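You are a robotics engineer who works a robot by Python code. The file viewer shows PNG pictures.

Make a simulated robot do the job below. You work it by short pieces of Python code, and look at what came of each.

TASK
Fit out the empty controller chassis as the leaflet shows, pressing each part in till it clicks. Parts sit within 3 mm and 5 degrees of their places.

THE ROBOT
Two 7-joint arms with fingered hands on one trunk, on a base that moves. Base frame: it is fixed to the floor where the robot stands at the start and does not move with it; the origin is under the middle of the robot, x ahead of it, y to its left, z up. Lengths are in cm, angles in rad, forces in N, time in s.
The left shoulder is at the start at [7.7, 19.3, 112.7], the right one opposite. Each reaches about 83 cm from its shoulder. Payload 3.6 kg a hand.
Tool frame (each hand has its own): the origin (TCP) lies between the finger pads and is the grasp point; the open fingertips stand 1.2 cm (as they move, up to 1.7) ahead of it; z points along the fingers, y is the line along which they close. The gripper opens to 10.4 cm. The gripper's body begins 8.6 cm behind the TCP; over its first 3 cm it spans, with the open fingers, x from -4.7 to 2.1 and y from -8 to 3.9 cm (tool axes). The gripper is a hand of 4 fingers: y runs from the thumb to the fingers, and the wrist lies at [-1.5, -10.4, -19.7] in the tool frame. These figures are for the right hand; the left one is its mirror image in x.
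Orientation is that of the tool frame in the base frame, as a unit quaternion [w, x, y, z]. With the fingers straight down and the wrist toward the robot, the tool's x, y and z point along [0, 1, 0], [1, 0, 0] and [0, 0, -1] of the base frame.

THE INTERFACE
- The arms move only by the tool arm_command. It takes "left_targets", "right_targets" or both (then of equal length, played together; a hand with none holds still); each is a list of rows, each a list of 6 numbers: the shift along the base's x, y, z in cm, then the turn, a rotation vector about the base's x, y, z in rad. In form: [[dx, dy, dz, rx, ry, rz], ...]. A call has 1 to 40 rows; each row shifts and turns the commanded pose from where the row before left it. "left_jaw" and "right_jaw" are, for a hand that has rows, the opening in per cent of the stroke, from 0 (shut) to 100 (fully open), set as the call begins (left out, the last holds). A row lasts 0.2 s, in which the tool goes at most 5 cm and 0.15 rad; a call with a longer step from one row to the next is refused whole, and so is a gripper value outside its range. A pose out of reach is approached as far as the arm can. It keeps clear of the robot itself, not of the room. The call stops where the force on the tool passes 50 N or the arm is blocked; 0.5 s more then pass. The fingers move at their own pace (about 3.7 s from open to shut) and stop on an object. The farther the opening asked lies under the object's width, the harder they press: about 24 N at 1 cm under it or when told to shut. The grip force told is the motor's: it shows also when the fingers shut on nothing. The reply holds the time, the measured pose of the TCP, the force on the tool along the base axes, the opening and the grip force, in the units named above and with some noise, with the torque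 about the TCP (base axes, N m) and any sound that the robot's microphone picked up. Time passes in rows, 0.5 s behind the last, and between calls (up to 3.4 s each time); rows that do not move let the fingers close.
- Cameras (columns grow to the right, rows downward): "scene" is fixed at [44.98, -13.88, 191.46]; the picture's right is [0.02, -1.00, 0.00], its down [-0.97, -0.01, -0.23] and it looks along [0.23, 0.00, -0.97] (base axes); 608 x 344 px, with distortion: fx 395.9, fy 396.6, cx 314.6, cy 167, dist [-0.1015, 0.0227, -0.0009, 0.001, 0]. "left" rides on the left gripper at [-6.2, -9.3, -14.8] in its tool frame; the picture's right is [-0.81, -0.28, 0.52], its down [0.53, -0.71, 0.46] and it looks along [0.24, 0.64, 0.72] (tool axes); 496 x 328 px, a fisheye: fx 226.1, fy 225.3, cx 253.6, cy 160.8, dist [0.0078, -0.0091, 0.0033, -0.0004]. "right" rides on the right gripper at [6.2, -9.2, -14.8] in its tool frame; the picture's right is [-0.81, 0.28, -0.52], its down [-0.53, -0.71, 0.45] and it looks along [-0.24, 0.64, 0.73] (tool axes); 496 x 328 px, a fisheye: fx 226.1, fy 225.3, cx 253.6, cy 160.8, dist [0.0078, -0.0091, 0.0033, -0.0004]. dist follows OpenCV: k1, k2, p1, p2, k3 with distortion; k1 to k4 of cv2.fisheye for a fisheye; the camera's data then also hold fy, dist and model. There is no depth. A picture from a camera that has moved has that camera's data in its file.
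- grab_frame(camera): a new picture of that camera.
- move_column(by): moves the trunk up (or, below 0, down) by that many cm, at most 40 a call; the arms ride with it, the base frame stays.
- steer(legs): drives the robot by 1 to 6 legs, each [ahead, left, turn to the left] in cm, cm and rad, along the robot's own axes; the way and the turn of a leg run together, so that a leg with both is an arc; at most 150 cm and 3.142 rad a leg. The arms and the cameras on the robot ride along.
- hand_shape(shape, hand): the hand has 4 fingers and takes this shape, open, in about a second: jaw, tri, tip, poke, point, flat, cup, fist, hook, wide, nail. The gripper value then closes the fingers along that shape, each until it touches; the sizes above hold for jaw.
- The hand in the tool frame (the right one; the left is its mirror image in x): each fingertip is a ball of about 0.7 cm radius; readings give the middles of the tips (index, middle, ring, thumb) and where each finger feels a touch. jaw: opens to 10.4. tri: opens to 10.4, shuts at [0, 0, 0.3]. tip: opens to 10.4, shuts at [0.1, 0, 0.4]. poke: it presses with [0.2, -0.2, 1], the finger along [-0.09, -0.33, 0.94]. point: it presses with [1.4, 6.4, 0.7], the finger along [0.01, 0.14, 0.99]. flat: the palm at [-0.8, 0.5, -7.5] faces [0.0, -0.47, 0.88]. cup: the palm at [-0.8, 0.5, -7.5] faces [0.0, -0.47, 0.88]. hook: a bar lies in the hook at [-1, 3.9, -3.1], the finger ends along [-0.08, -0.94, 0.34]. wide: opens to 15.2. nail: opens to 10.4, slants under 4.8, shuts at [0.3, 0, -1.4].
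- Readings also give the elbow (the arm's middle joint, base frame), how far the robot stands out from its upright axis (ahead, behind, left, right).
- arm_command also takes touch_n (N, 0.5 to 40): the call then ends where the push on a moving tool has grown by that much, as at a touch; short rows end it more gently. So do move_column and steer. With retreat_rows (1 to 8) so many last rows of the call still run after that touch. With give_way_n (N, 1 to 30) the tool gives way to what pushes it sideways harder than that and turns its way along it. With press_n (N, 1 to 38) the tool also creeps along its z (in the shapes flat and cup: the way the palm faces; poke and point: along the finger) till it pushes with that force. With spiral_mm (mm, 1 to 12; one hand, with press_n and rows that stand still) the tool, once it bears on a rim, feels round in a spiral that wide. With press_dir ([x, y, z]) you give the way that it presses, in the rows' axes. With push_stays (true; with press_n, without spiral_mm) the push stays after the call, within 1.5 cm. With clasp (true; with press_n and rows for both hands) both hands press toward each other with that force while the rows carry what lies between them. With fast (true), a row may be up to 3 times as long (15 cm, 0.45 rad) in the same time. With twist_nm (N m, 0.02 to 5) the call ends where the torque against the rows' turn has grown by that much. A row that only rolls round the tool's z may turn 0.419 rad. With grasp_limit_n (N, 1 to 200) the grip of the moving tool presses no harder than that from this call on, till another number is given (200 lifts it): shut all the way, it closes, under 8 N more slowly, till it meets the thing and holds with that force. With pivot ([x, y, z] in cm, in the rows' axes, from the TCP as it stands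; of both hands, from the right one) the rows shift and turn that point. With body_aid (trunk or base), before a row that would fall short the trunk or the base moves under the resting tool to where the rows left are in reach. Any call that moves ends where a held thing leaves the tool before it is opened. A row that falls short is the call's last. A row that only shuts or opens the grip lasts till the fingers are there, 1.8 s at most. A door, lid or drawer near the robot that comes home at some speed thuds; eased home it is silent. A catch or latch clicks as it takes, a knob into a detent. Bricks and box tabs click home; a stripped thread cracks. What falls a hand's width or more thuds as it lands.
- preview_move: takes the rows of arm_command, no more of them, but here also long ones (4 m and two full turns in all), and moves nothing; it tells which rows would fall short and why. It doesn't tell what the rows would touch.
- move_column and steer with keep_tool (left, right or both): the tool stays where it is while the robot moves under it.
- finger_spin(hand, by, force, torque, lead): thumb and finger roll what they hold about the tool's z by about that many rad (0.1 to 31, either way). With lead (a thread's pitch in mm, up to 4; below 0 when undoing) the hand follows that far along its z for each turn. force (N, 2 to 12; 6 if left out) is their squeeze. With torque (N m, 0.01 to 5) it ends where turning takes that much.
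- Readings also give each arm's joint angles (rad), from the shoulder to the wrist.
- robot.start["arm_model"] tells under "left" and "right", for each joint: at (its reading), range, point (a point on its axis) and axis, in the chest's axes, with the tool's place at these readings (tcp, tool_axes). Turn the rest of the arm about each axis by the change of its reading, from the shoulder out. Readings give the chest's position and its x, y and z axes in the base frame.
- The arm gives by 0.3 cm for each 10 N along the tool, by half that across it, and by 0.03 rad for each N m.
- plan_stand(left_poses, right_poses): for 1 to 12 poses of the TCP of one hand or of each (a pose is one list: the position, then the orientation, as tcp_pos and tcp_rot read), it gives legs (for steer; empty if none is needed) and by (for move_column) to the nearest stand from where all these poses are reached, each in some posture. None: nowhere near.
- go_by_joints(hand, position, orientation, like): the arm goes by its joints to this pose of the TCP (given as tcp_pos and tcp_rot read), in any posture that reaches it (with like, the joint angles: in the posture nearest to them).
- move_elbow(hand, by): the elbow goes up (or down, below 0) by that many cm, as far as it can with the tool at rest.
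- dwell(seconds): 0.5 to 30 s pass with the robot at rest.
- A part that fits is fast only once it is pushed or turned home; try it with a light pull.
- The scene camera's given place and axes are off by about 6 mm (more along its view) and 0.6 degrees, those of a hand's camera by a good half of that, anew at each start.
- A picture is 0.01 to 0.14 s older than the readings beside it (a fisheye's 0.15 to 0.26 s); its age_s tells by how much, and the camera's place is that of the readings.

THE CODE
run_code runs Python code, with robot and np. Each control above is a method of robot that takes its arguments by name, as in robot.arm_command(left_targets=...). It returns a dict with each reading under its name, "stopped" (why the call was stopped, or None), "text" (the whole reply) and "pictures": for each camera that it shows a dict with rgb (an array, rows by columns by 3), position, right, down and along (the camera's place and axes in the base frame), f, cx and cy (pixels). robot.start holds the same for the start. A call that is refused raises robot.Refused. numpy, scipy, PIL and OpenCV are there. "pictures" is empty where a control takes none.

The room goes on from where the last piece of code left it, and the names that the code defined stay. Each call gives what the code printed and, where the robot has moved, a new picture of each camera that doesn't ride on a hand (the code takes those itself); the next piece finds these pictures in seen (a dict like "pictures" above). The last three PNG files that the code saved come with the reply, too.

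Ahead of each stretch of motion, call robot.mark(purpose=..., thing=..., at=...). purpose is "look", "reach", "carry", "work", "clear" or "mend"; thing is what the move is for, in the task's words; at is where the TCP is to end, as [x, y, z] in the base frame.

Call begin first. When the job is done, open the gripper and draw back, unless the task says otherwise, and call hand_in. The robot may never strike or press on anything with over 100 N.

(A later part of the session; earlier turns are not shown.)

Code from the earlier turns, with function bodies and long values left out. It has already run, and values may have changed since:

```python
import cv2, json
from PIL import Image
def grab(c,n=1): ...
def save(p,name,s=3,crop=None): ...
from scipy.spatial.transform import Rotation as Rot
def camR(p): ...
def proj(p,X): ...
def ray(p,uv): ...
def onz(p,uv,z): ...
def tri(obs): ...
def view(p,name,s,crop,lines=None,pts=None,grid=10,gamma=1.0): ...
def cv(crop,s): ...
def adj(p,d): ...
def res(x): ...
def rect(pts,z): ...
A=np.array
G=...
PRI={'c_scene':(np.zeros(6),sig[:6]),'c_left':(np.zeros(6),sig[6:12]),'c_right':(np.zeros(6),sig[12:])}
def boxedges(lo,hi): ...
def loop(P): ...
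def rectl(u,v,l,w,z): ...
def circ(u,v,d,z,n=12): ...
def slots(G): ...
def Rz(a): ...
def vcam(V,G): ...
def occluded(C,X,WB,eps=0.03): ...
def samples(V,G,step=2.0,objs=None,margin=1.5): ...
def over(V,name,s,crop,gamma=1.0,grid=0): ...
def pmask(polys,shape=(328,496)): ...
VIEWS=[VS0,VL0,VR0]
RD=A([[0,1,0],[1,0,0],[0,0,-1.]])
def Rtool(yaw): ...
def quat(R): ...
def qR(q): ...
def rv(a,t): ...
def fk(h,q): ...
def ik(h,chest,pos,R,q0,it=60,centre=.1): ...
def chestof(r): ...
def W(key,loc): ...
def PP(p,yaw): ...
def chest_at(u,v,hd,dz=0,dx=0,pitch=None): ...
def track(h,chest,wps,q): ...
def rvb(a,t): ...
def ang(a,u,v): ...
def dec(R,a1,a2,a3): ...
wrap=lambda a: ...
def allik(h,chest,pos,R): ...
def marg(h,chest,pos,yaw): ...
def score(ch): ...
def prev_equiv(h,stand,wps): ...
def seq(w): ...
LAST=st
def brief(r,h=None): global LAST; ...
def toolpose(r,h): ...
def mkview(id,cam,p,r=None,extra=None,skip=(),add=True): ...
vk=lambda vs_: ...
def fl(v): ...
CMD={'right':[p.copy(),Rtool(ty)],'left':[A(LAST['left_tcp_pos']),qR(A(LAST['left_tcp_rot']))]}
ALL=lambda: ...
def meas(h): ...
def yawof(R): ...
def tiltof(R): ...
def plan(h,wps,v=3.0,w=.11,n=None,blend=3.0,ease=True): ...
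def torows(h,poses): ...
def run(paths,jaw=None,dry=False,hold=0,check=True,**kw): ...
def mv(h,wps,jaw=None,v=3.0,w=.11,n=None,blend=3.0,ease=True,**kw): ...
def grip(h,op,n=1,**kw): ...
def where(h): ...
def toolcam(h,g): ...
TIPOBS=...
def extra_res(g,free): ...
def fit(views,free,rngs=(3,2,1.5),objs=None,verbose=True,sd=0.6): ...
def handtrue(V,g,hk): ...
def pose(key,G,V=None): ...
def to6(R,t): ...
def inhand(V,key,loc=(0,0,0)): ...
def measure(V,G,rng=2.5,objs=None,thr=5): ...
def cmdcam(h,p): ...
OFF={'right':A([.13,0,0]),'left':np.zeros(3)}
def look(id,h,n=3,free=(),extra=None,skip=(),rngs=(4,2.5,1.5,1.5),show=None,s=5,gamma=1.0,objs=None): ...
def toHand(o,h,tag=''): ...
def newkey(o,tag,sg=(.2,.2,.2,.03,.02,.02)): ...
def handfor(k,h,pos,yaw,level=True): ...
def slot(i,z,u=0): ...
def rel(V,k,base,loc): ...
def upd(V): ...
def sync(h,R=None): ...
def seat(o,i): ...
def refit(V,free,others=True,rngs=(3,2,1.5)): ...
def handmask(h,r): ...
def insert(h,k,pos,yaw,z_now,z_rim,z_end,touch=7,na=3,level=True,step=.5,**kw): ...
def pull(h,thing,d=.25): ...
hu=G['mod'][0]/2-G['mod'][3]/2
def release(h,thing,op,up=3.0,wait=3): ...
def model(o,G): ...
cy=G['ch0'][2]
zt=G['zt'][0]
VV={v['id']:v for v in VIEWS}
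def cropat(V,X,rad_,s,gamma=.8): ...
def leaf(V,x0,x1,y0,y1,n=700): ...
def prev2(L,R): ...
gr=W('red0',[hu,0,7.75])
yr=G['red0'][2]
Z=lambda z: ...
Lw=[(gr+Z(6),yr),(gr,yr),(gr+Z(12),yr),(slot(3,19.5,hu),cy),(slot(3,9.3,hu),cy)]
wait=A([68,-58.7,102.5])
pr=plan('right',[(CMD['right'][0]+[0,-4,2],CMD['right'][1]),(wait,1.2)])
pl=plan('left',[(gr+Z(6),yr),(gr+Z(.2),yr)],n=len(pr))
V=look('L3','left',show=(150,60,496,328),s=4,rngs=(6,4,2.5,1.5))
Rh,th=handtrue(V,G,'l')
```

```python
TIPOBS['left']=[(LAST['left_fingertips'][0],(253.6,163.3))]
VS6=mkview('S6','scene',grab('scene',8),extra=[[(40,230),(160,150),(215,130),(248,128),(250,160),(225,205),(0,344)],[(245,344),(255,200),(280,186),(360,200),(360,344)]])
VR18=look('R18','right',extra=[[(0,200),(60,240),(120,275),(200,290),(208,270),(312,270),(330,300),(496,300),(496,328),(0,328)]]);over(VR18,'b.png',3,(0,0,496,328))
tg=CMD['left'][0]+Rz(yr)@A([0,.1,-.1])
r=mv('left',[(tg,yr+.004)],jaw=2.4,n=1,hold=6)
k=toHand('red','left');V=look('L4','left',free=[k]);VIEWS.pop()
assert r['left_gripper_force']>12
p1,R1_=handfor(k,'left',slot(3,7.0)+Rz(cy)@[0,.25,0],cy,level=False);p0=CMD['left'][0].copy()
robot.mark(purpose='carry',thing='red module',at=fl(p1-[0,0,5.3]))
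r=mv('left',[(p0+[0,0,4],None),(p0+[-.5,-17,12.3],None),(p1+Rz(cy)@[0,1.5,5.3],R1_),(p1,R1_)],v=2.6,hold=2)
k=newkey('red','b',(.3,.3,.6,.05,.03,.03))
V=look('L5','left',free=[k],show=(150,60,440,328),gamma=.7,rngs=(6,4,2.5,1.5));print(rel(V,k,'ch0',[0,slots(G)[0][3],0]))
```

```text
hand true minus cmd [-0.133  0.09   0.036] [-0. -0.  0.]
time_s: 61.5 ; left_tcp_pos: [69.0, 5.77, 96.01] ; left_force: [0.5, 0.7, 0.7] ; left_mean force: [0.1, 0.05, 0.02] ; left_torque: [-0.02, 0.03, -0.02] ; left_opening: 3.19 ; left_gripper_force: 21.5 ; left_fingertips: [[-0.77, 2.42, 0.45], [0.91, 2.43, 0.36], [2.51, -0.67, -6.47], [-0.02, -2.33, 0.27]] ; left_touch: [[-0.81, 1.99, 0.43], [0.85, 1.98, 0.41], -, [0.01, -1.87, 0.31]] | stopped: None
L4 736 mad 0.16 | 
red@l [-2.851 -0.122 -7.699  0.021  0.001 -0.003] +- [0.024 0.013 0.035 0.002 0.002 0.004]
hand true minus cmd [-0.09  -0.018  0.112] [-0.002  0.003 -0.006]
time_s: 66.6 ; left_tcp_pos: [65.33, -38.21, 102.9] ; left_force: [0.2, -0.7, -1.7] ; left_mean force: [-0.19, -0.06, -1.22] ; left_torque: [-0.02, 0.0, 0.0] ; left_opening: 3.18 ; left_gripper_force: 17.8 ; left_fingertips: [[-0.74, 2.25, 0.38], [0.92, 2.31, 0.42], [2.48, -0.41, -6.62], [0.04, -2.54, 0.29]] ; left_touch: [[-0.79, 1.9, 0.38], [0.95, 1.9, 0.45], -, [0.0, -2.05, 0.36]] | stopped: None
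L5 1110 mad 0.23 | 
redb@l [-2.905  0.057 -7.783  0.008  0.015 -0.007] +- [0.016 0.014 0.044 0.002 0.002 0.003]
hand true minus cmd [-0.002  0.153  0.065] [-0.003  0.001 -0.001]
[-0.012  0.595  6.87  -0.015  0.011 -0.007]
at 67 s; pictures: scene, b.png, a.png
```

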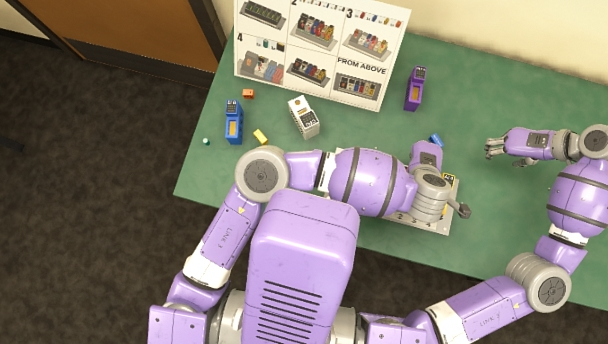

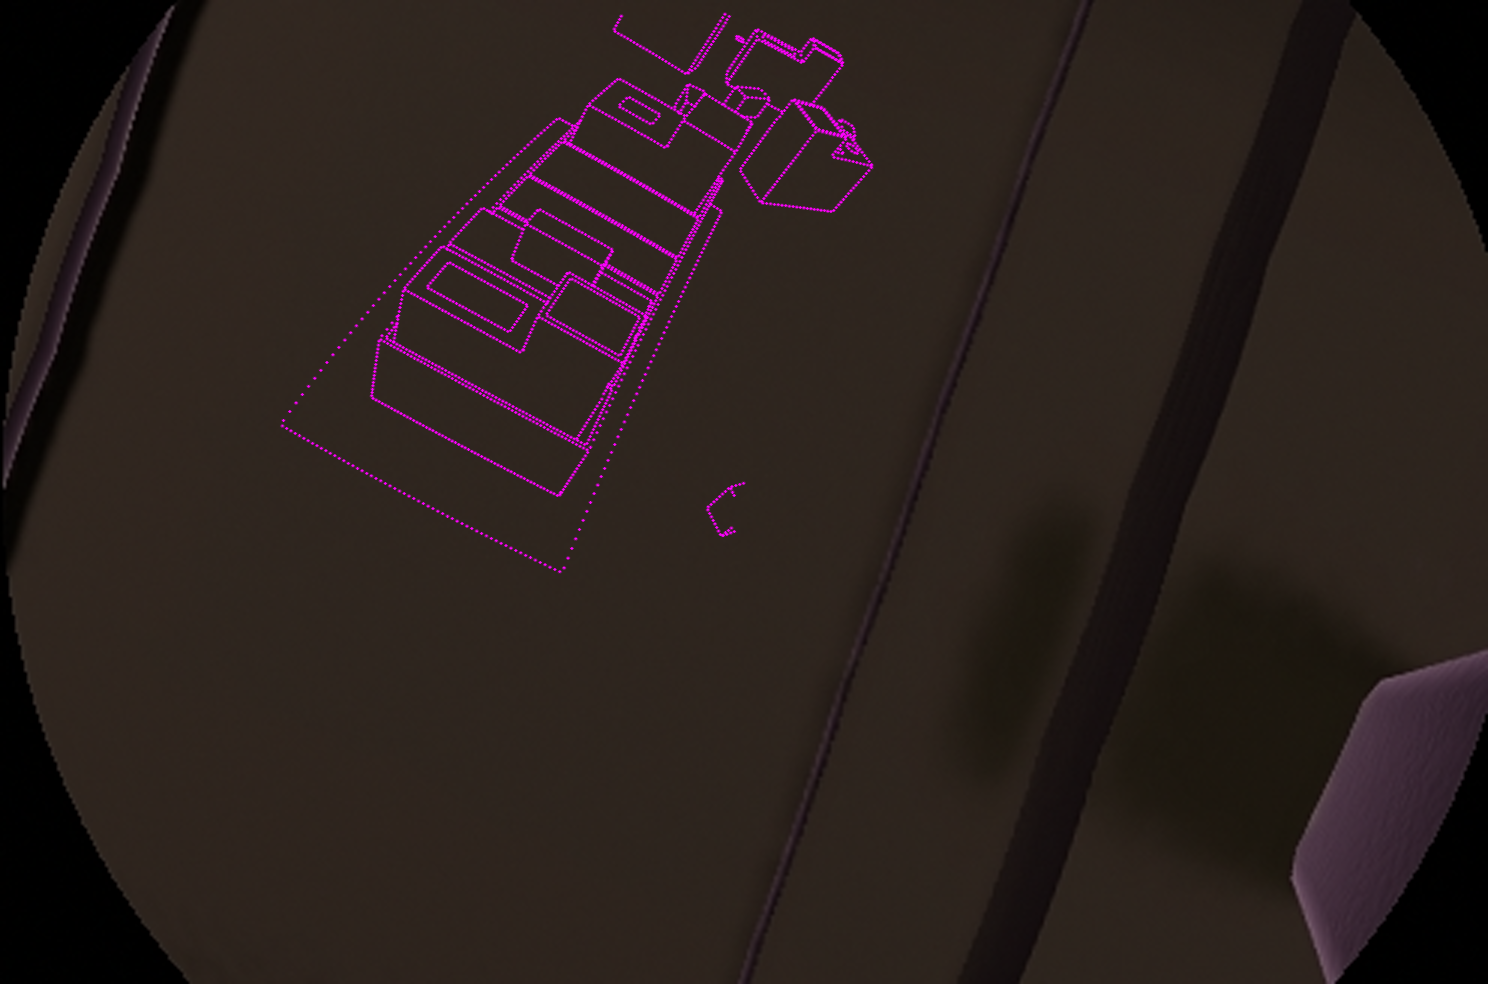

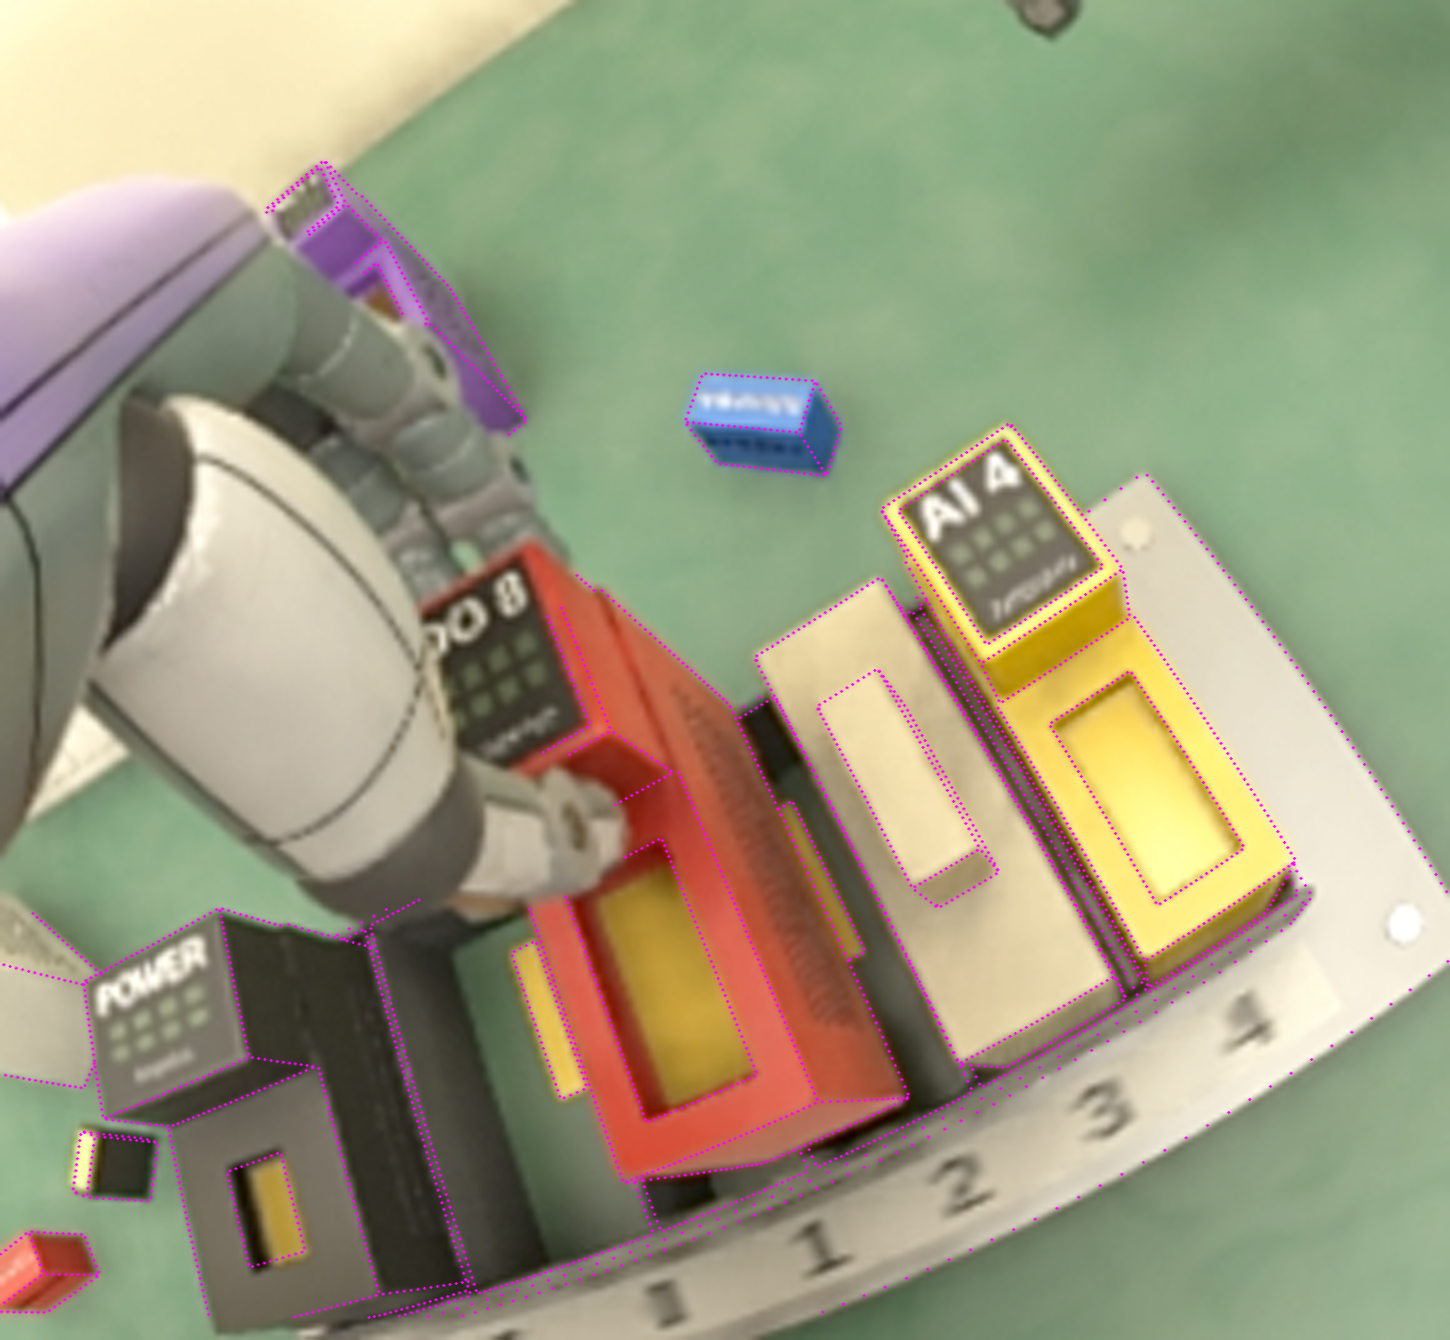

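```python
VIEWS[:]=[v for v in VIEWS if v['id'] not in('R18','R13','R17')]
refit(V,[k,'pwS','blkS','yelS'],rngs=(2,1.5));e=rel(V,k,'ch0',[0,slots(G)[0][3],0]);print(e)
for kk,i in(('pwS',0),('blkS',4),('yelS',5)): print(kk,rel(V,kk,'ch0',[0,slots(G)[0][i],0]))
robot.mark(purpose='work',thing='red module',at=fl(handfor(k,'left',slot(3,1.7),cy)[0]))
r=insert('left',k,slot(3,0),cy,zt+e[2],zt+5.3,zt+1.0,touch=10)
k=newkey('red','c');V=look('L6','left',free=[k],show=(150,100,440,328),gamma=.7,s=4);print(rel(V,k,'ch0',[0,slots(G)[0][3],0]));VIEWS.pop();
```

```text
R7 1315 mad 0.11 | R10 780 mad 0.23 | R12 792 mad 0.19 | R14 388 mad 0.17 | R16 911 mad 0.22 | L3 748 mad 0.23 | S6 597 mad 0.12 | L5 1133 mad 0.2 | 
redb@l [-2.903  0.056 -7.781  0.008  0.014 -0.008] +- [0.016 0.014 0.043 0.002 0.002 0.003]
pwS [ 65.999 -24.801  89.854  -0.252  -0.001  -0.002] +- [0.022 0.026 0.016 0.004 0.003 0.003]
blkS [ 61.551 -41.658  89.822  -0.264   0.002   0.002] +- [0.019 0.023 0.017 0.003 0.003 0.002]
yelS [ 60.549 -45.296  89.999  -0.264   0.001  -0.005] +- [0.016 0.017 0.011 0.001 0.002 0.002]
off [-0.006  0.155  0.025] [-0.004  0.    -0.   ]
[-0.006  0.586  6.828 -0.013  0.01  -0.009]
pwS [-0.04  -0.046  1.692  0.007 -0.001 -0.002]
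blkS [-0.01   0.021  1.661 -0.005  0.002  0.002]
yelS [-0.045  0.044  1.837 -0.004  0.001 -0.005]
time_s: 70.2 ; left_tcp_pos: [65.27, -38.76, 97.65] ; left_force: [-0.6, 3.4, 0.8] ; left_torque: [0.04, 0.0, 0.06] ; left_opening: 3.31 ; left_gripper_force: 19.9 ; left_fingertips: [[-0.92, 2.26, 0.49], [0.99, 2.33, 0.4], [2.48, -0.41, -6.62], [0.04, -2.54, 0.29]] ; left_touch: [[-0.89, 1.88, 0.42], [1.0, 1.92, 0.43], -, [0.14, -2.05, 0.34]] ; heard: snap ; stopped in row 16 (left hand): the force on the tool changed by as much as was asked; the commanded pose now lies on the row's line, as far along as the tool got | stopped: stopped in row 16 (left hand): the force on the tool changed by as much as was asked; the commanded pose now lies on the row's line, as far along as the tool got
L6 1227 mad 0.19 | 
redc@l [-2.858 -0.001 -7.583  0.011  0.009 -0.022] +- [0.032 0.043 0.04  0.003 0.006 0.005]
hand true minus cmd [ 0.006  0.092 -0.028] [ 0.001 -0.002 -0.006]
[ 0.006 -0.062  1.904 -0.003 -0.003 -0.015]
at 70 s; pictures: scene, a.png
```

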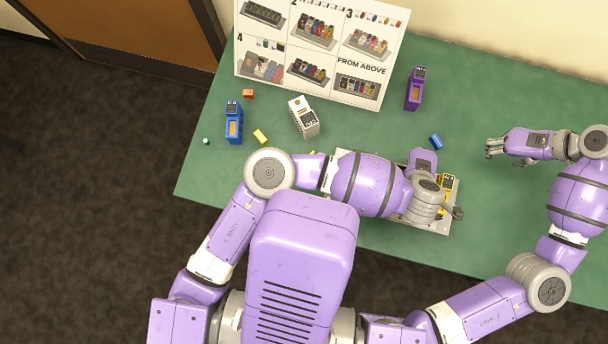

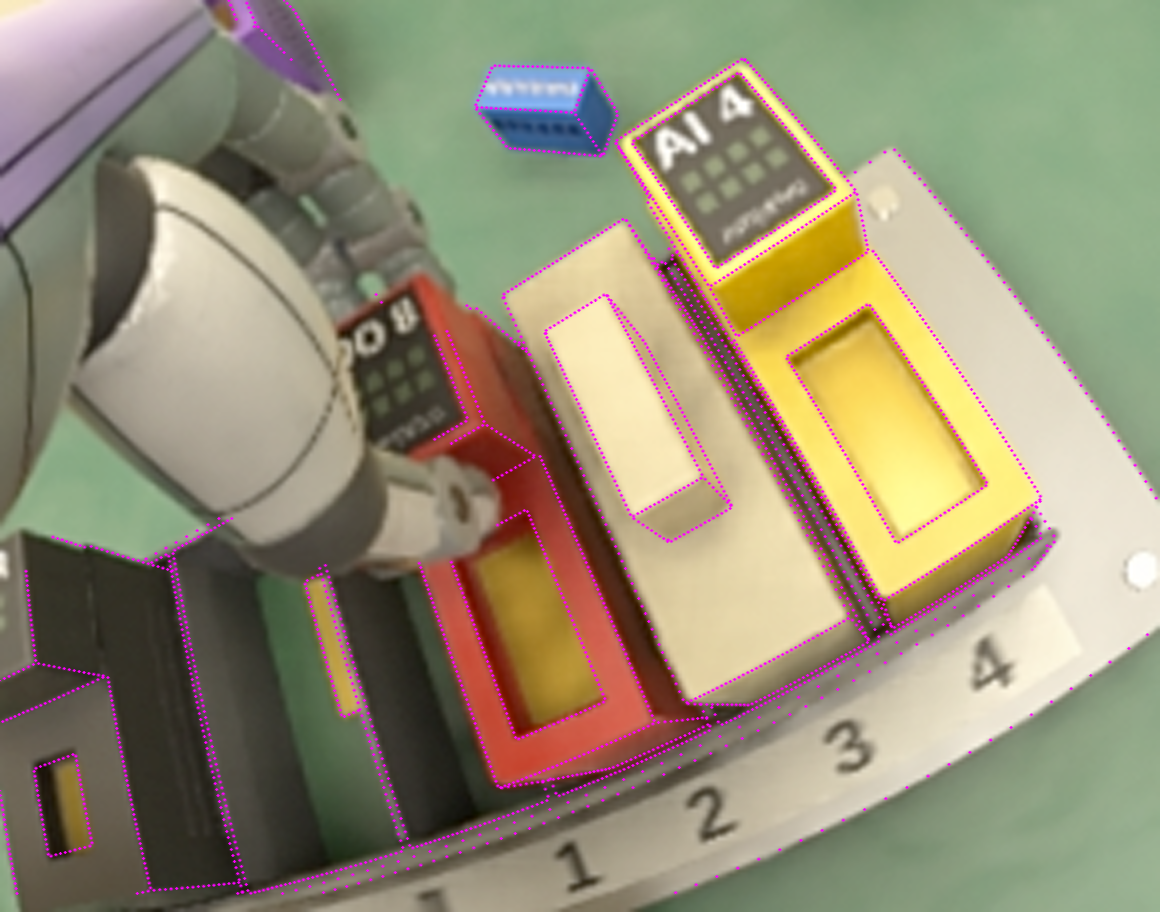

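```python
f=pull('left','red module',.3);assert f<-3
seat('red',3);G['redS'][2]+=.2
release('left','red module',5.4,wait=2)
OFF['left']=A([0,0,0.])
gb=W('blu0',[hu,.05,7.8]);yb=G['blu0'][2];p0=CMD['left'][0].copy()
robot.mark(purpose='reach',thing='blue module',at=fl(gb))
r=mv('left',[(p0+[1,4,1.5],None),(gb+Z(5.5),yb),(gb,yb)],v=3.5,hold=1)
V=look('L7','left',show=(150,30,496,328),s=4,rngs=(5,3,2,1.5));e=inhand(V,'blu0',[hu,0,7.75]);print(e)
```

```text
time_s: 70.9 ; left_tcp_pos: [65.45, -38.79, 97.72] ; left_force: [-1.0, 4.3, -4.1] ; left_torque: [0.04, 0.04, 0.06] ; left_opening: 3.1 ; left_gripper_force: 19.0 ; left_fingertips: [[-0.92, 2.26, 0.49], [0.96, 2.31, 0.38], [2.48, -0.41, -6.62], [0.04, -2.54, 0.29]] ; left_touch: [[-0.93, 1.82, 0.36], [0.96, 1.78, 0.38], -, [0.05, -2.16, 0.26]] | stopped: None
time_s: 74.2 ; left_tcp_pos: [65.33, -38.76, 100.92] ; left_force: [-0.4, 0.9, -0.1] ; left_torque: [-0.02, -0.03, 0.05] ; left_opening: 5.35 ; left_gripper_force: 0.0 ; left_fingertips: [[-0.92, 3.37, 0.44], [0.85, 3.41, 0.41], [2.54, -0.73, -5.67], [-0.03, -3.55, 0.24]] | stopped: None
time_s: 78.3 ; left_tcp_pos: [82.82, 7.35, 95.77] ; left_force: [-0.2, -0.1, -1.3] ; left_torque: [-0.01, -0.02, 0.0] ; left_opening: 5.35 ; left_gripper_force: 0.1 ; left_fingertips: [[-0.92, 3.37, 0.44], [0.85, 3.41, 0.41], [2.54, -0.73, -5.67], [-0.03, -3.55, 0.24]] | stopped: None
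L7 689 mad 0.23 | 
hand true minus cmd [-0.031  0.021 -0.117] [ 0.001 -0.002 -0.007]
[ 0.032 -0.07   0.067  0.007 -0.001  0.002]
at 78 s; pictures: scene, a.png
```

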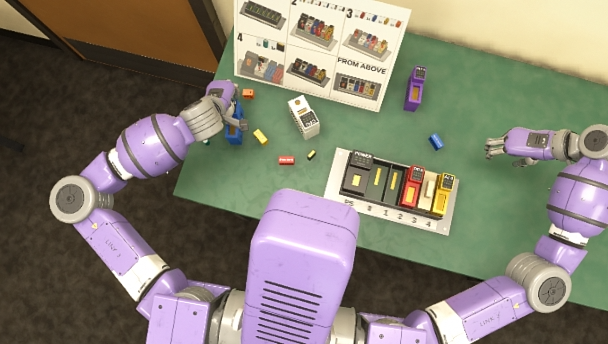

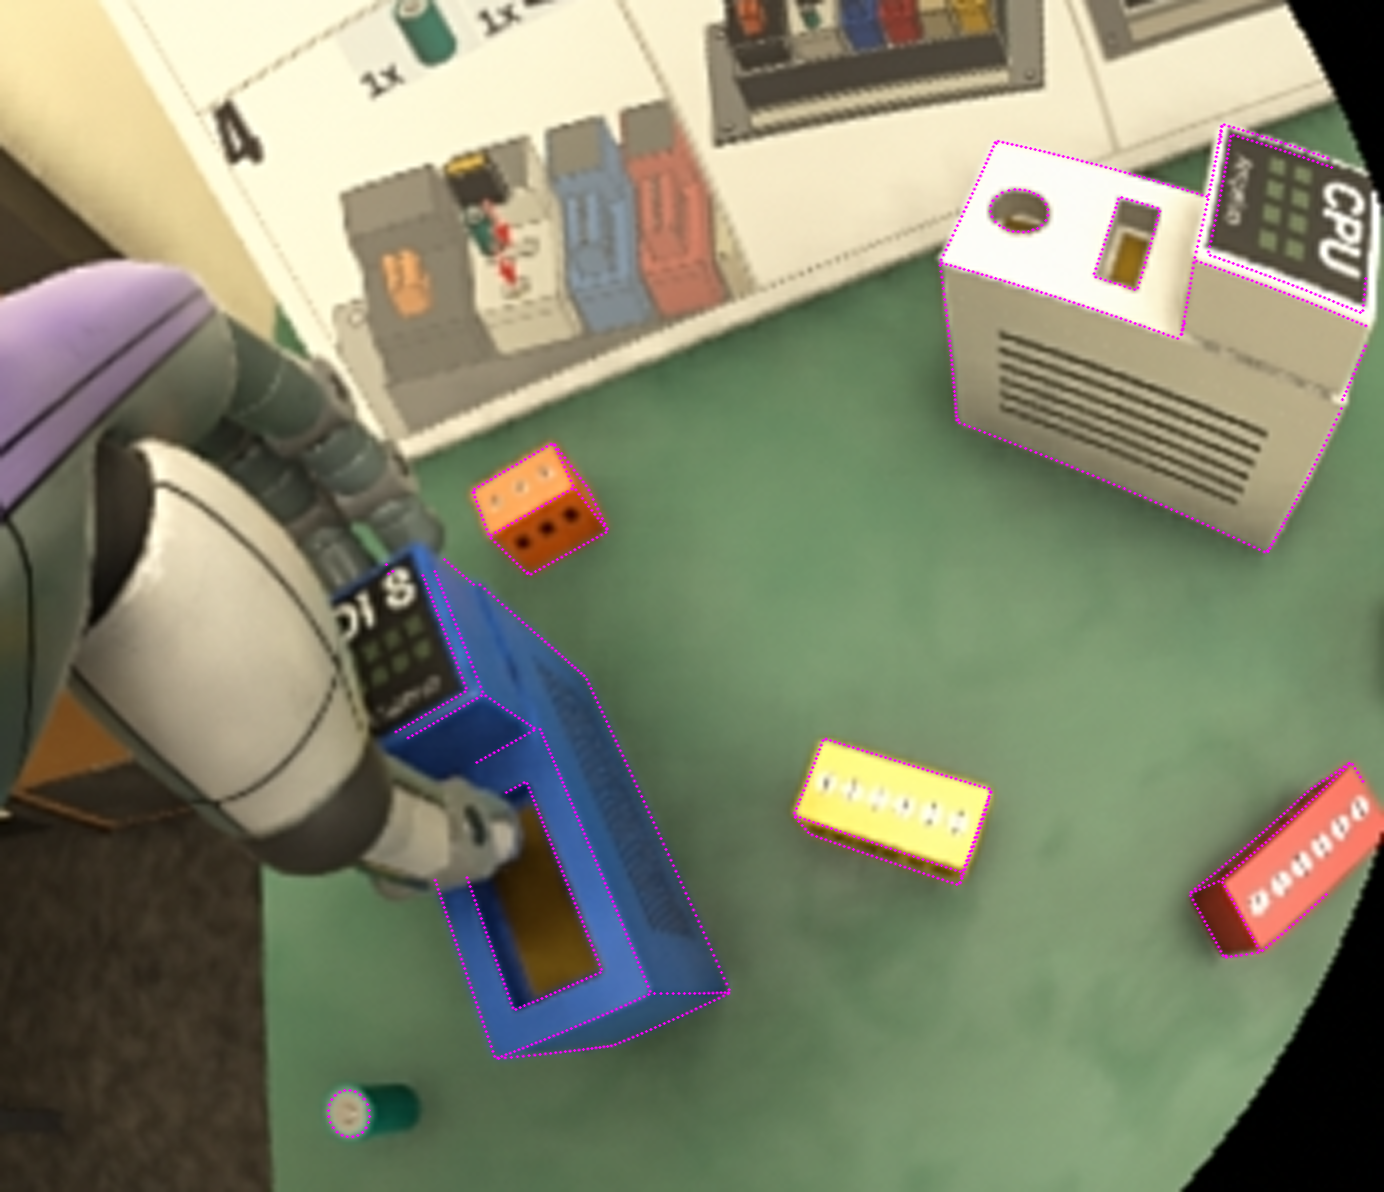

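```python
VS7=mkview('S7','scene',grab('scene',8),extra=[[(40,200),(150,115),(215,75),(243,80),(252,125),(225,145),(0,344)],[(245,344),(255,200),(280,186),(360,200),(360,344)]]);VIEWS[:]=[v for v in VIEWS if v['id']!='S6']
r=grip('left',2.4,n=6)
k=toHand('blu','left');V=look('L8','left',free=[k]);VIEWS.pop()
assert r['left_gripper_force']>12
OFF['left']=A([0,.13,.02]);G[k][3]=.008
p1,R1_=handfor(k,'left',slot(2,6.8)+Rz(cy)@[0,.2,0],cy,level=False);p0=CMD['left'][0].copy()
robot.mark(purpose='carry',thing='blue module',at=fl(p1-[0,0,5.1]))
r=mv('left',[(p0+[0,0,4.5],None),(p0+[-5,-11,12.2],None),(p1+Rz(cy)@[0,.9,5.4],R1_),(p1,R1_)],v=2.6,hold=2,blend=2.5)
k=newkey('blu','b',(.3,.3,.6,.05,.03,.03))
V=look('L9','left',free=[k,'redS'],show=(150,100,440,328),gamma=.7,rngs=(6,4,2.5,1.5),s=4);e=rel(V,k,'ch0',[0,slots(G)[0][2],0]);print(e,rel(V,'redS','ch0',[0,slots(G)[0][3],0]))
```

```text
time_s: 80.6 ; left_tcp_pos: [82.83, 7.34, 95.77] ; left_force: [-0.8, 0.6, -0.1] ; left_mean force: [-0.14, 0.01, 0.09] ; left_torque: [0.01, -0.01, 0.03] ; left_opening: 3.08 ; left_gripper_force: 16.4 ; left_fingertips: [[-0.9, 2.18, 0.45], [0.81, 2.36, 0.39], [2.44, -0.34, -6.61], [-0.11, -2.65, 0.32]] ; left_touch: [[-0.91, 1.82, 0.33], [0.9, 1.84, 0.42], -, [0.02, -2.1, 0.25]] | stopped: None
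L8 679 mad 0.23 | 
blu@l [-3.013 -0.077 -7.538  0.012  0.002 -0.001] +- [0.025 0.017 0.04  0.002 0.003 0.004]
hand true minus cmd [-0.024  0.009 -0.14 ] [ 0.001 -0.007 -0.004]
time_s: 86.2 ; left_tcp_pos: [66.65, -35.07, 102.43] ; left_force: [0.4, 0.4, -1.9] ; left_mean force: [0.33, 0.18, -1.35] ; left_torque: [-0.01, 0.01, -0.02] ; left_opening: 3.08 ; left_gripper_force: 17.2 ; left_fingertips: [[-0.91, 2.2, 0.47], [0.81, 2.36, 0.39], [2.44, -0.34, -6.61], [0.1, -2.63, 0.26]] ; left_touch: [[-0.95, 1.74, 0.39], [0.9, 1.86, 0.36], -, [0.09, -2.08, 0.3]] | stopped: None
L9 1371 mad 0.18 | 
blub@l [-3.023 -0.028 -7.516  0.014  0.009  0.003] +- [0.016 0.02  0.041 0.002 0.003 0.003]
redS [ 62.595 -37.941  89.529  -0.274   0.001   0.003] +- [0.022 0.022 0.044 0.002 0.003 0.002]
hand true minus cmd [ 0.21  -0.022 -0.101] [-0.005  0.    -0.004]
[0.238 0.132 6.699 0.002 0.004 0.002] [ 0.044  0.085  1.368 -0.015  0.001  0.003]
at 86 s; pictures: scene, a.png
```

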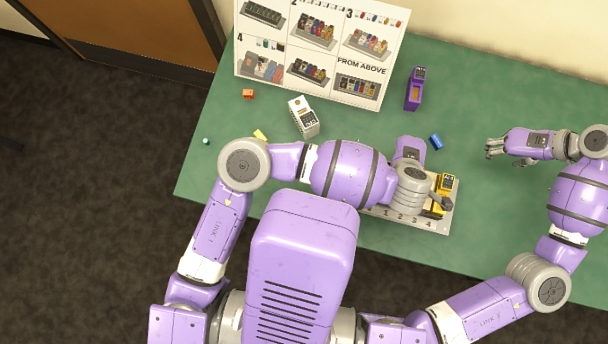

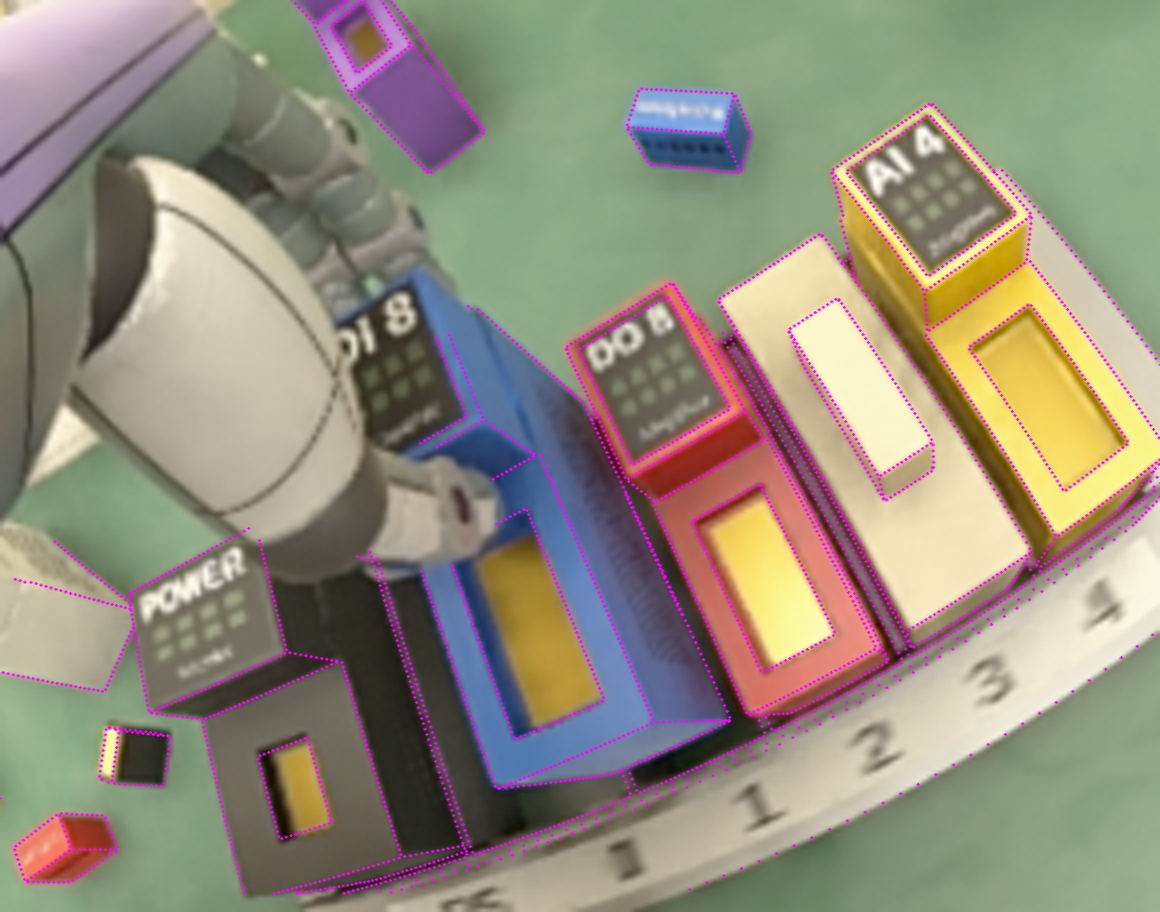

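```python
robot.mark(purpose='work',thing='blue module',at=fl(handfor(k,'left',slot(2,1.7),cy)[0]))
r=insert('left',k,slot(2,0)+Rz(cy)@[0,.05,0],cy,zt+e[2],zt+5.3,zt+1.0,touch=10)
assert 'snap' in r['text']
f=pull('left','blue module',.3)
gc=W('cpu0',[hu,0,7.9]);yc=G['cpu0'][2];p0=CMD['left'][0].copy()
prev2([(p0+Z(4),cy),(gc+Z(5.5),yc),(gc,yc),(gc+Z(11.8),yc),(slot(1,19.6,hu),cy),(slot(1,9.3,hu),cy)],None)
```

```text
time_s: 89.9 ; left_tcp_pos: [66.53, -35.07, 97.36] ; left_force: [2.4, -1.3, 1.5] ; left_torque: [0.0, -0.01, 0.08] ; left_opening: 3.07 ; left_gripper_force: 17.5 ; left_fingertips: [[-0.91, 2.2, 0.47], [0.81, 2.36, 0.39], [2.44, -0.34, -6.61], [-0.03, -2.61, 0.24]] ; left_touch: [[-1.03, 1.8, 0.41], [0.89, 1.78, 0.42], -, [-0.05, -2.06, 0.34]] ; heard: snap ; stopped in row 16 (left hand): the force on the tool changed by as much as was asked; the commanded pose now lies on the row's line, as far along as the tool got | stopped: stopped in row 16 (left hand): the force on the tool changed by as much as was asked; the commanded pose now lies on the row's line, as far along as the tool got
time_s: 90.5 ; left_tcp_pos: [66.14, -35.02, 97.42] ; left_force: [2.0, -3.1, -3.5] ; left_torque: [0.01, -0.02, -0.02] ; left_opening: 2.94 ; left_gripper_force: 14.3 ; left_fingertips: [[-0.91, 2.33, 0.39], [0.87, 2.33, 0.49], [2.44, -0.34, -6.61], [0.02, -2.52, 0.28]] ; left_touch: [[-0.88, 1.98, 0.48], [0.91, 1.98, 0.55], -, [0.03, -1.94, 0.28]] | stopped: None
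every row is in reach
at 90 s; pictures: scene
```

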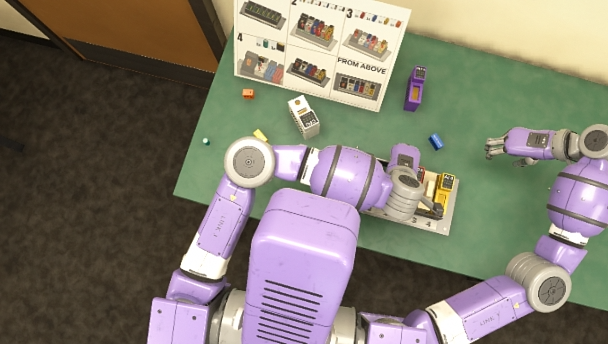

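```python
seat('blu',2);G['bluS'][2]+=.1;G['redS']=PRI['redS'][0].copy()
release('left','blue module',5.6,wait=2)
OFF['left']=A([0,0,0.]);p0=CMD['left'][0].copy()
robot.mark(purpose='reach',thing='CPU module',at=fl(gc))
r=mv('left',[(p0+[1.5,3,1.5],cy-.3),(gc+Z(5),yc),(gc,yc)],v=2.5,w=.145,hold=1)
print(LAST['left_elbow'],LAST['left_joint angles']);where('left')
V=look('L10','left',show=(0,0,496,328),s=3,rngs=(5,3,2,1.5));e=inhand(V,'cpu0',[hu,0,7.75]);print(e)
```

```text
time_s: 93.3 ; left_tcp_pos: [66.18, -35.0, 100.71] ; left_force: [0.4, -0.7, -0.8] ; left_torque: [-0.01, -0.01, 0.0] ; left_opening: 5.63 ; left_gripper_force: 0.1 ; left_fingertips: [[-0.9, 3.54, 0.42], [0.83, 3.46, 0.43], [2.55, -0.76, -5.54], [-0.02, -3.57, 0.25]] | stopped: None
time_s: 97.7 ; left_tcp_pos: [79.31, -12.53, 96.06] ; left_force: [0.4, 0.0, -1.0] ; left_torque: [-0.03, 0.01, -0.01] ; left_opening: 5.63 ; left_gripper_force: 0.1 ; left_fingertips: [[-0.9, 3.54, 0.42], [0.83, 3.46, 0.43], [2.55, -0.76, -5.54], [-0.02, -3.57, 0.25]] | stopped: None
[65.99, 7.64, 112.75] [2.089, 0.161, -1.36, 0.737, 2.032, -1.897, -1.803]
left at [ 79.224 -12.361  96.005] yaw -2.658 tilt [0.003 0.002] | minus cmd [-0.075  0.138 -0.056] [ 0.003  0.002 -0.004]
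L10 531 mad 0.26 | 
hand true minus cmd [-0.078 -0.111  0.335] [-0.007  0.006 -0.008]
[-0.124 -0.064 -0.484  0.008 -0.003  0.008]
at 98 s; pictures: scene, a.png
```

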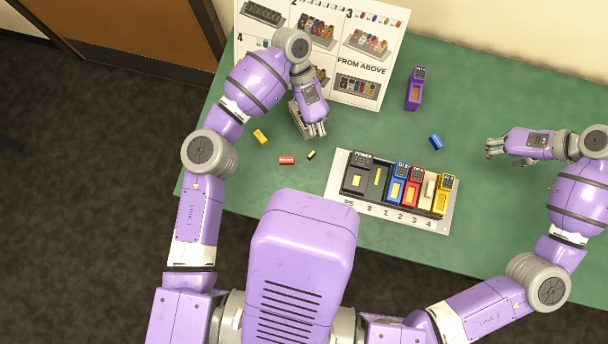

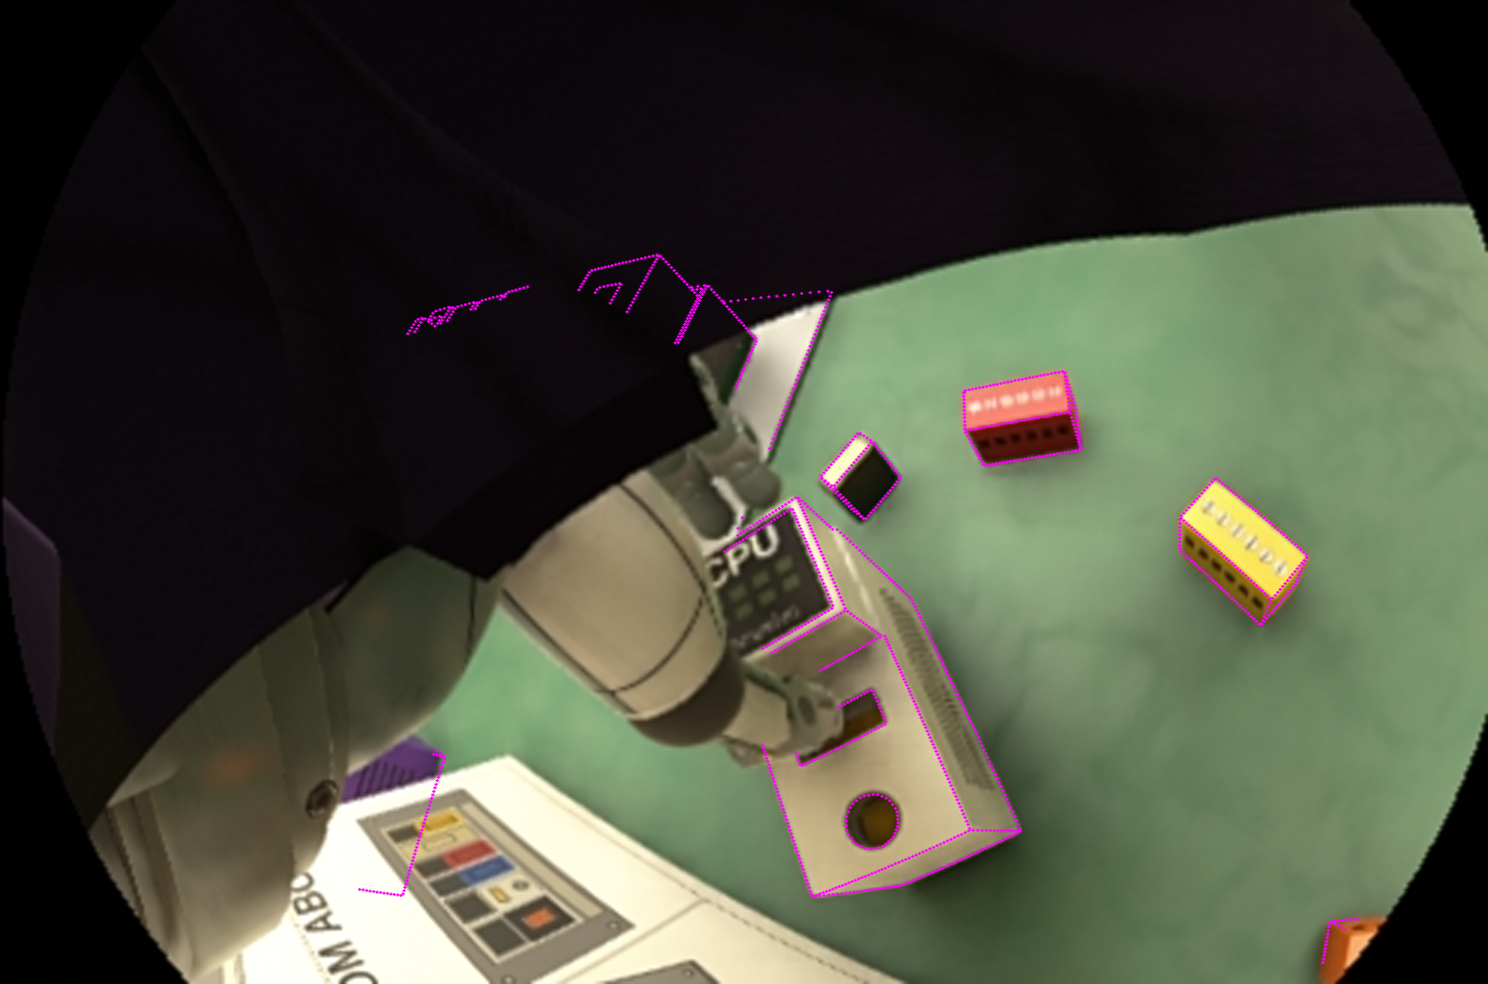

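```python
DK=[[(0,0),(496,0),(496,74),(400,82),(350,84),(236,120),(243,145),(165,197),(0,300)]];V['mask']|=pmask(DK);V['skip']=('pur',)
r=mv('left',[(CMD['left'][0]+Rz(yc)@[-.1,-.04,0],yc+.006)],jaw=2.4,n=1,hold=6)
k=toHand('cpu','left');V=look('L11','left',free=[k],extra=DK,skip=('pur',));VIEWS.pop()
assert r['left_gripper_force']>12
OFF['left']=A([.1,.05,-.03]);G[k][2]=-7.85
p1,R1_=handfor(k,'left',slot(1,11.4),cy,level=False);p0=CMD['left'][0].copy()
robot.mark(purpose='carry',thing='CPU module',at=fl(p1-[0,0,9.7]))
r=mv('left',[(p0+[0,0,4.5],None),(p0+[-3,-2,11.8],yc+.55),(p1,R1_)],v=2.2,w=.135,hold=2,blend=2.5)
k=newkey('cpu','b',(.3,.3,.6,.05,.03,.03))
V=look('L12','left',free=[k],show=(150,100,440,328),gamma=.9,rngs=(6,4,2.5,1.5),s=5);e=rel(V,k,'ch0',[0,slots(G)[0][1],0]);print(e)
```

```text
time_s: 99.6 ; left_tcp_pos: [79.29, -12.56, 96.04] ; left_force: [-1.1, -0.4, 0.4] ; left_mean force: [-0.35, 0.16, 0.21] ; left_torque: [-0.01, -0.01, -0.01] ; left_opening: 3.11 ; left_gripper_force: 17.3 ; left_fingertips: [[-0.92, 2.31, 0.41], [0.85, 2.23, 0.36], [2.47, -0.66, -6.49], [0.02, -2.46, 0.24]] ; left_touch: [[-0.97, 1.93, 0.4], [0.9, 1.92, 0.41], -, [0.02, -1.99, 0.28]] | stopped: None
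L11 476 mad 0.2 | 
cpu@l [-2.969 -0.078 -7.804  0.012 -0.001  0.006] +- [0.014 0.014 0.033 0.002 0.002 0.003]
hand true minus cmd [-0.159 -0.168  0.068] [-0.006 -0.    -0.001]
time_s: 104.5 ; left_tcp_pos: [67.54, -31.05, 107.25] ; left_force: [0.0, -0.5, -1.8] ; left_mean force: [0.07, 0.07, -2.19] ; left_torque: [-0.02, 0.01, 0.01] ; left_opening: 3.11 ; left_gripper_force: 17.2 ; left_fingertips: [[-0.92, 2.31, 0.41], [0.82, 2.38, 0.39], [2.5, -0.39, -6.58], [0.02, -2.46, 0.24]] ; left_touch: [[-0.88, 1.78, 0.47], [0.7, 1.78, 0.4], -, [0.04, -2.06, 0.39]] | stopped: None
L12 1240 mad 0.19 | 
cpub@l [-2.951 -0.027 -7.812  0.002  0.005 -0.004] +- [0.014 0.011 0.029 0.002 0.002 0.002]
hand true minus cmd [ 0.165 -0.039 -0.044] [-0.003 -0.002 -0.007]
[ 0.127 -0.021 11.416 -0.017  0.003 -0.007]
at 105 s; pictures: scene, a.png
```

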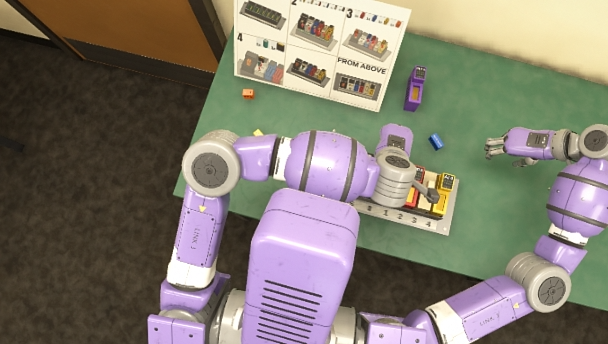

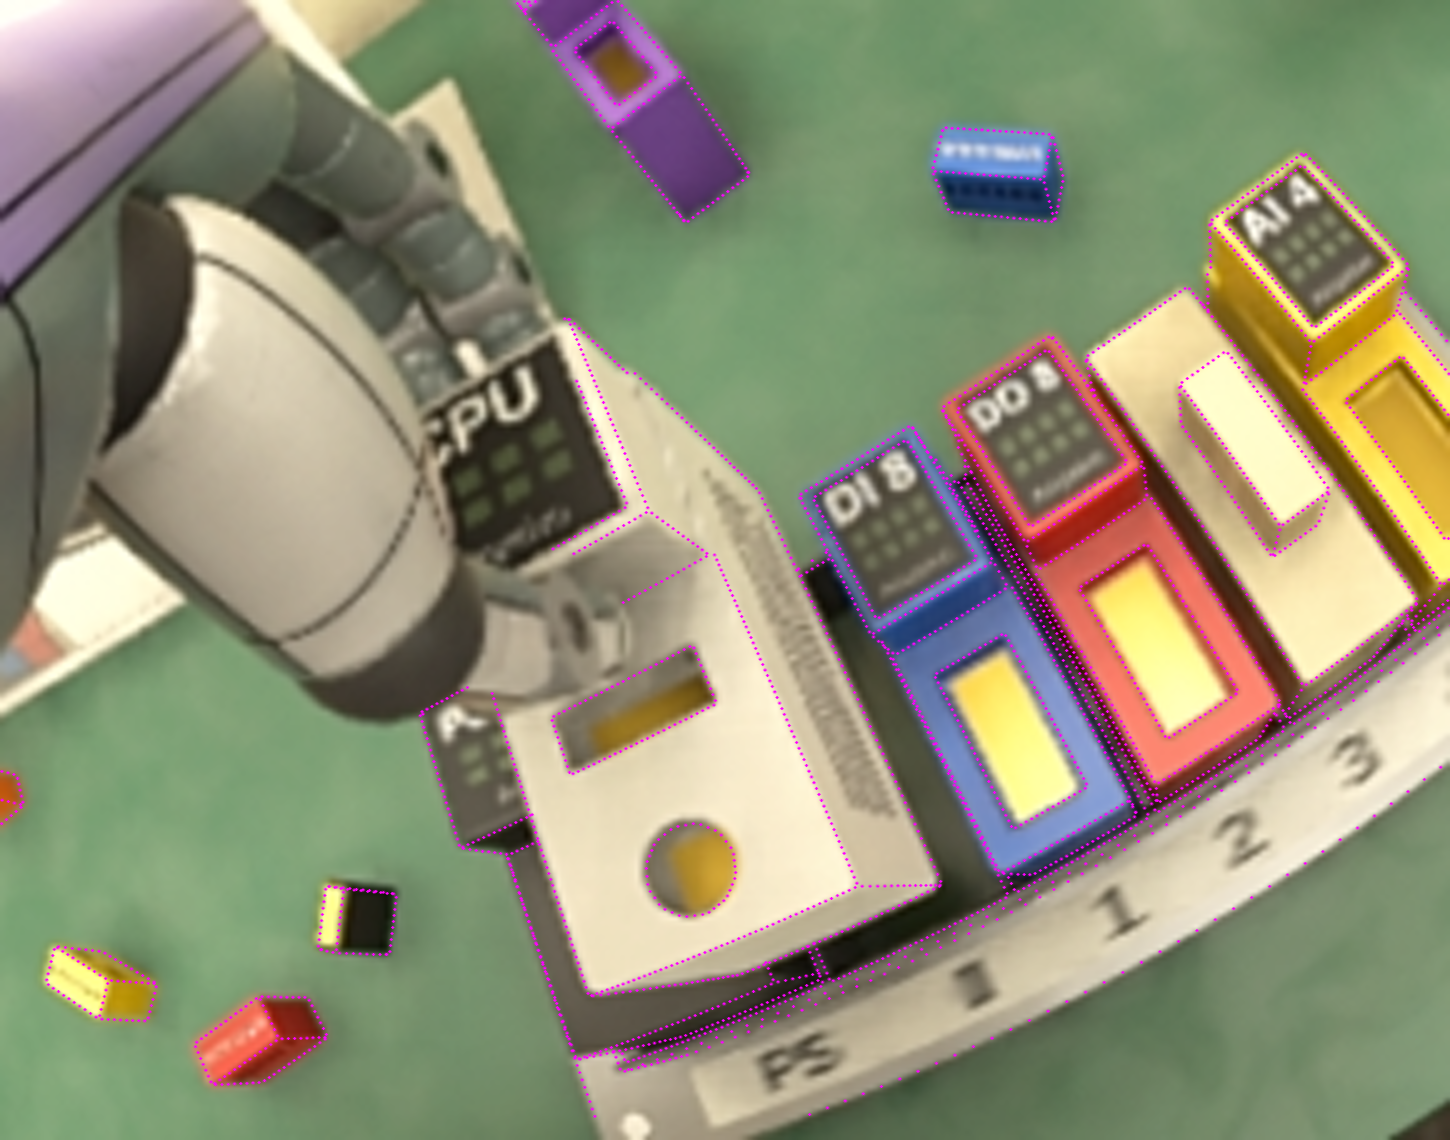

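```python
robot.mark(purpose='work',thing='CPU module',at=fl(handfor(k,'left',slot(1,1.7),cy)[0]))
r=insert('left',k,slot(1,0),cy+.006,zt+e[2],zt+10.2,zt+1.0,touch=10,na=2)
k=newkey('cpu','c');V=look('L13','left',free=[k],show=(150,100,440,328),gamma=.9,s=4);print(rel(V,k,'ch0',[0,slots(G)[0][1],0]))
if 'snap' in r['text']: f=pull('left','CPU module',.3)
```

```text
time_s: 110.1 ; left_tcp_pos: [67.54, -30.88, 97.61] ; left_force: [-1.0, -2.4, 1.1] ; left_torque: [-0.02, -0.04, -0.03] ; left_opening: 3.17 ; left_gripper_force: 19.1 ; left_fingertips: [[-0.82, 2.17, 0.45], [0.91, 2.32, 0.34], [2.5, -0.39, -6.58], [-0.03, -2.57, 0.23]] ; left_touch: [[-0.94, 1.76, 0.37], [0.86, 1.85, 0.43], -, [-0.01, -2.13, 0.28]] ; heard: snap ; stopped in row 24 (left hand): the force on the tool changed by as much as was asked; the commanded pose now lies on the row's line, as far along as the tool got | stopped: stopped in row 24 (left hand): the force on the tool changed by as much as was asked; the commanded pose now lies on the row's line, as far along as the tool got
L13 1937 mad 0.3 | 
cpuc@l [-2.965 -0.171 -7.635 -0.    -0.012 -0.015] +- [0.029 0.042 0.034 0.003 0.005 0.004]
hand true minus cmd [ 0.089 -0.013  0.165] [ 0.001 -0.002 -0.007]
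[ 0.006 -0.165  1.9   -0.003 -0.016 -0.013]
time_s: 110.4 ; left_tcp_pos: [67.53, -30.87, 97.63] ; left_force: [-2.4, -2.2, -3.2] ; left_torque: [-0.02, -0.03, -0.01] ; left_opening: 3.16 ; left_gripper_force: 17.9 ; left_fingertips: [[-0.87, 2.29, 0.48], [0.91, 2.32, 0.34], [2.5, -0.39, -6.58], [-0.03, -2.57, 0.23]] ; left_touch: [[-0.95, 1.78, 0.36], [0.82, 1.74, 0.37], -, [0.08, -2.07, 0.24]] | stopped: None
at 110 s; pictures: scene, a.png
```

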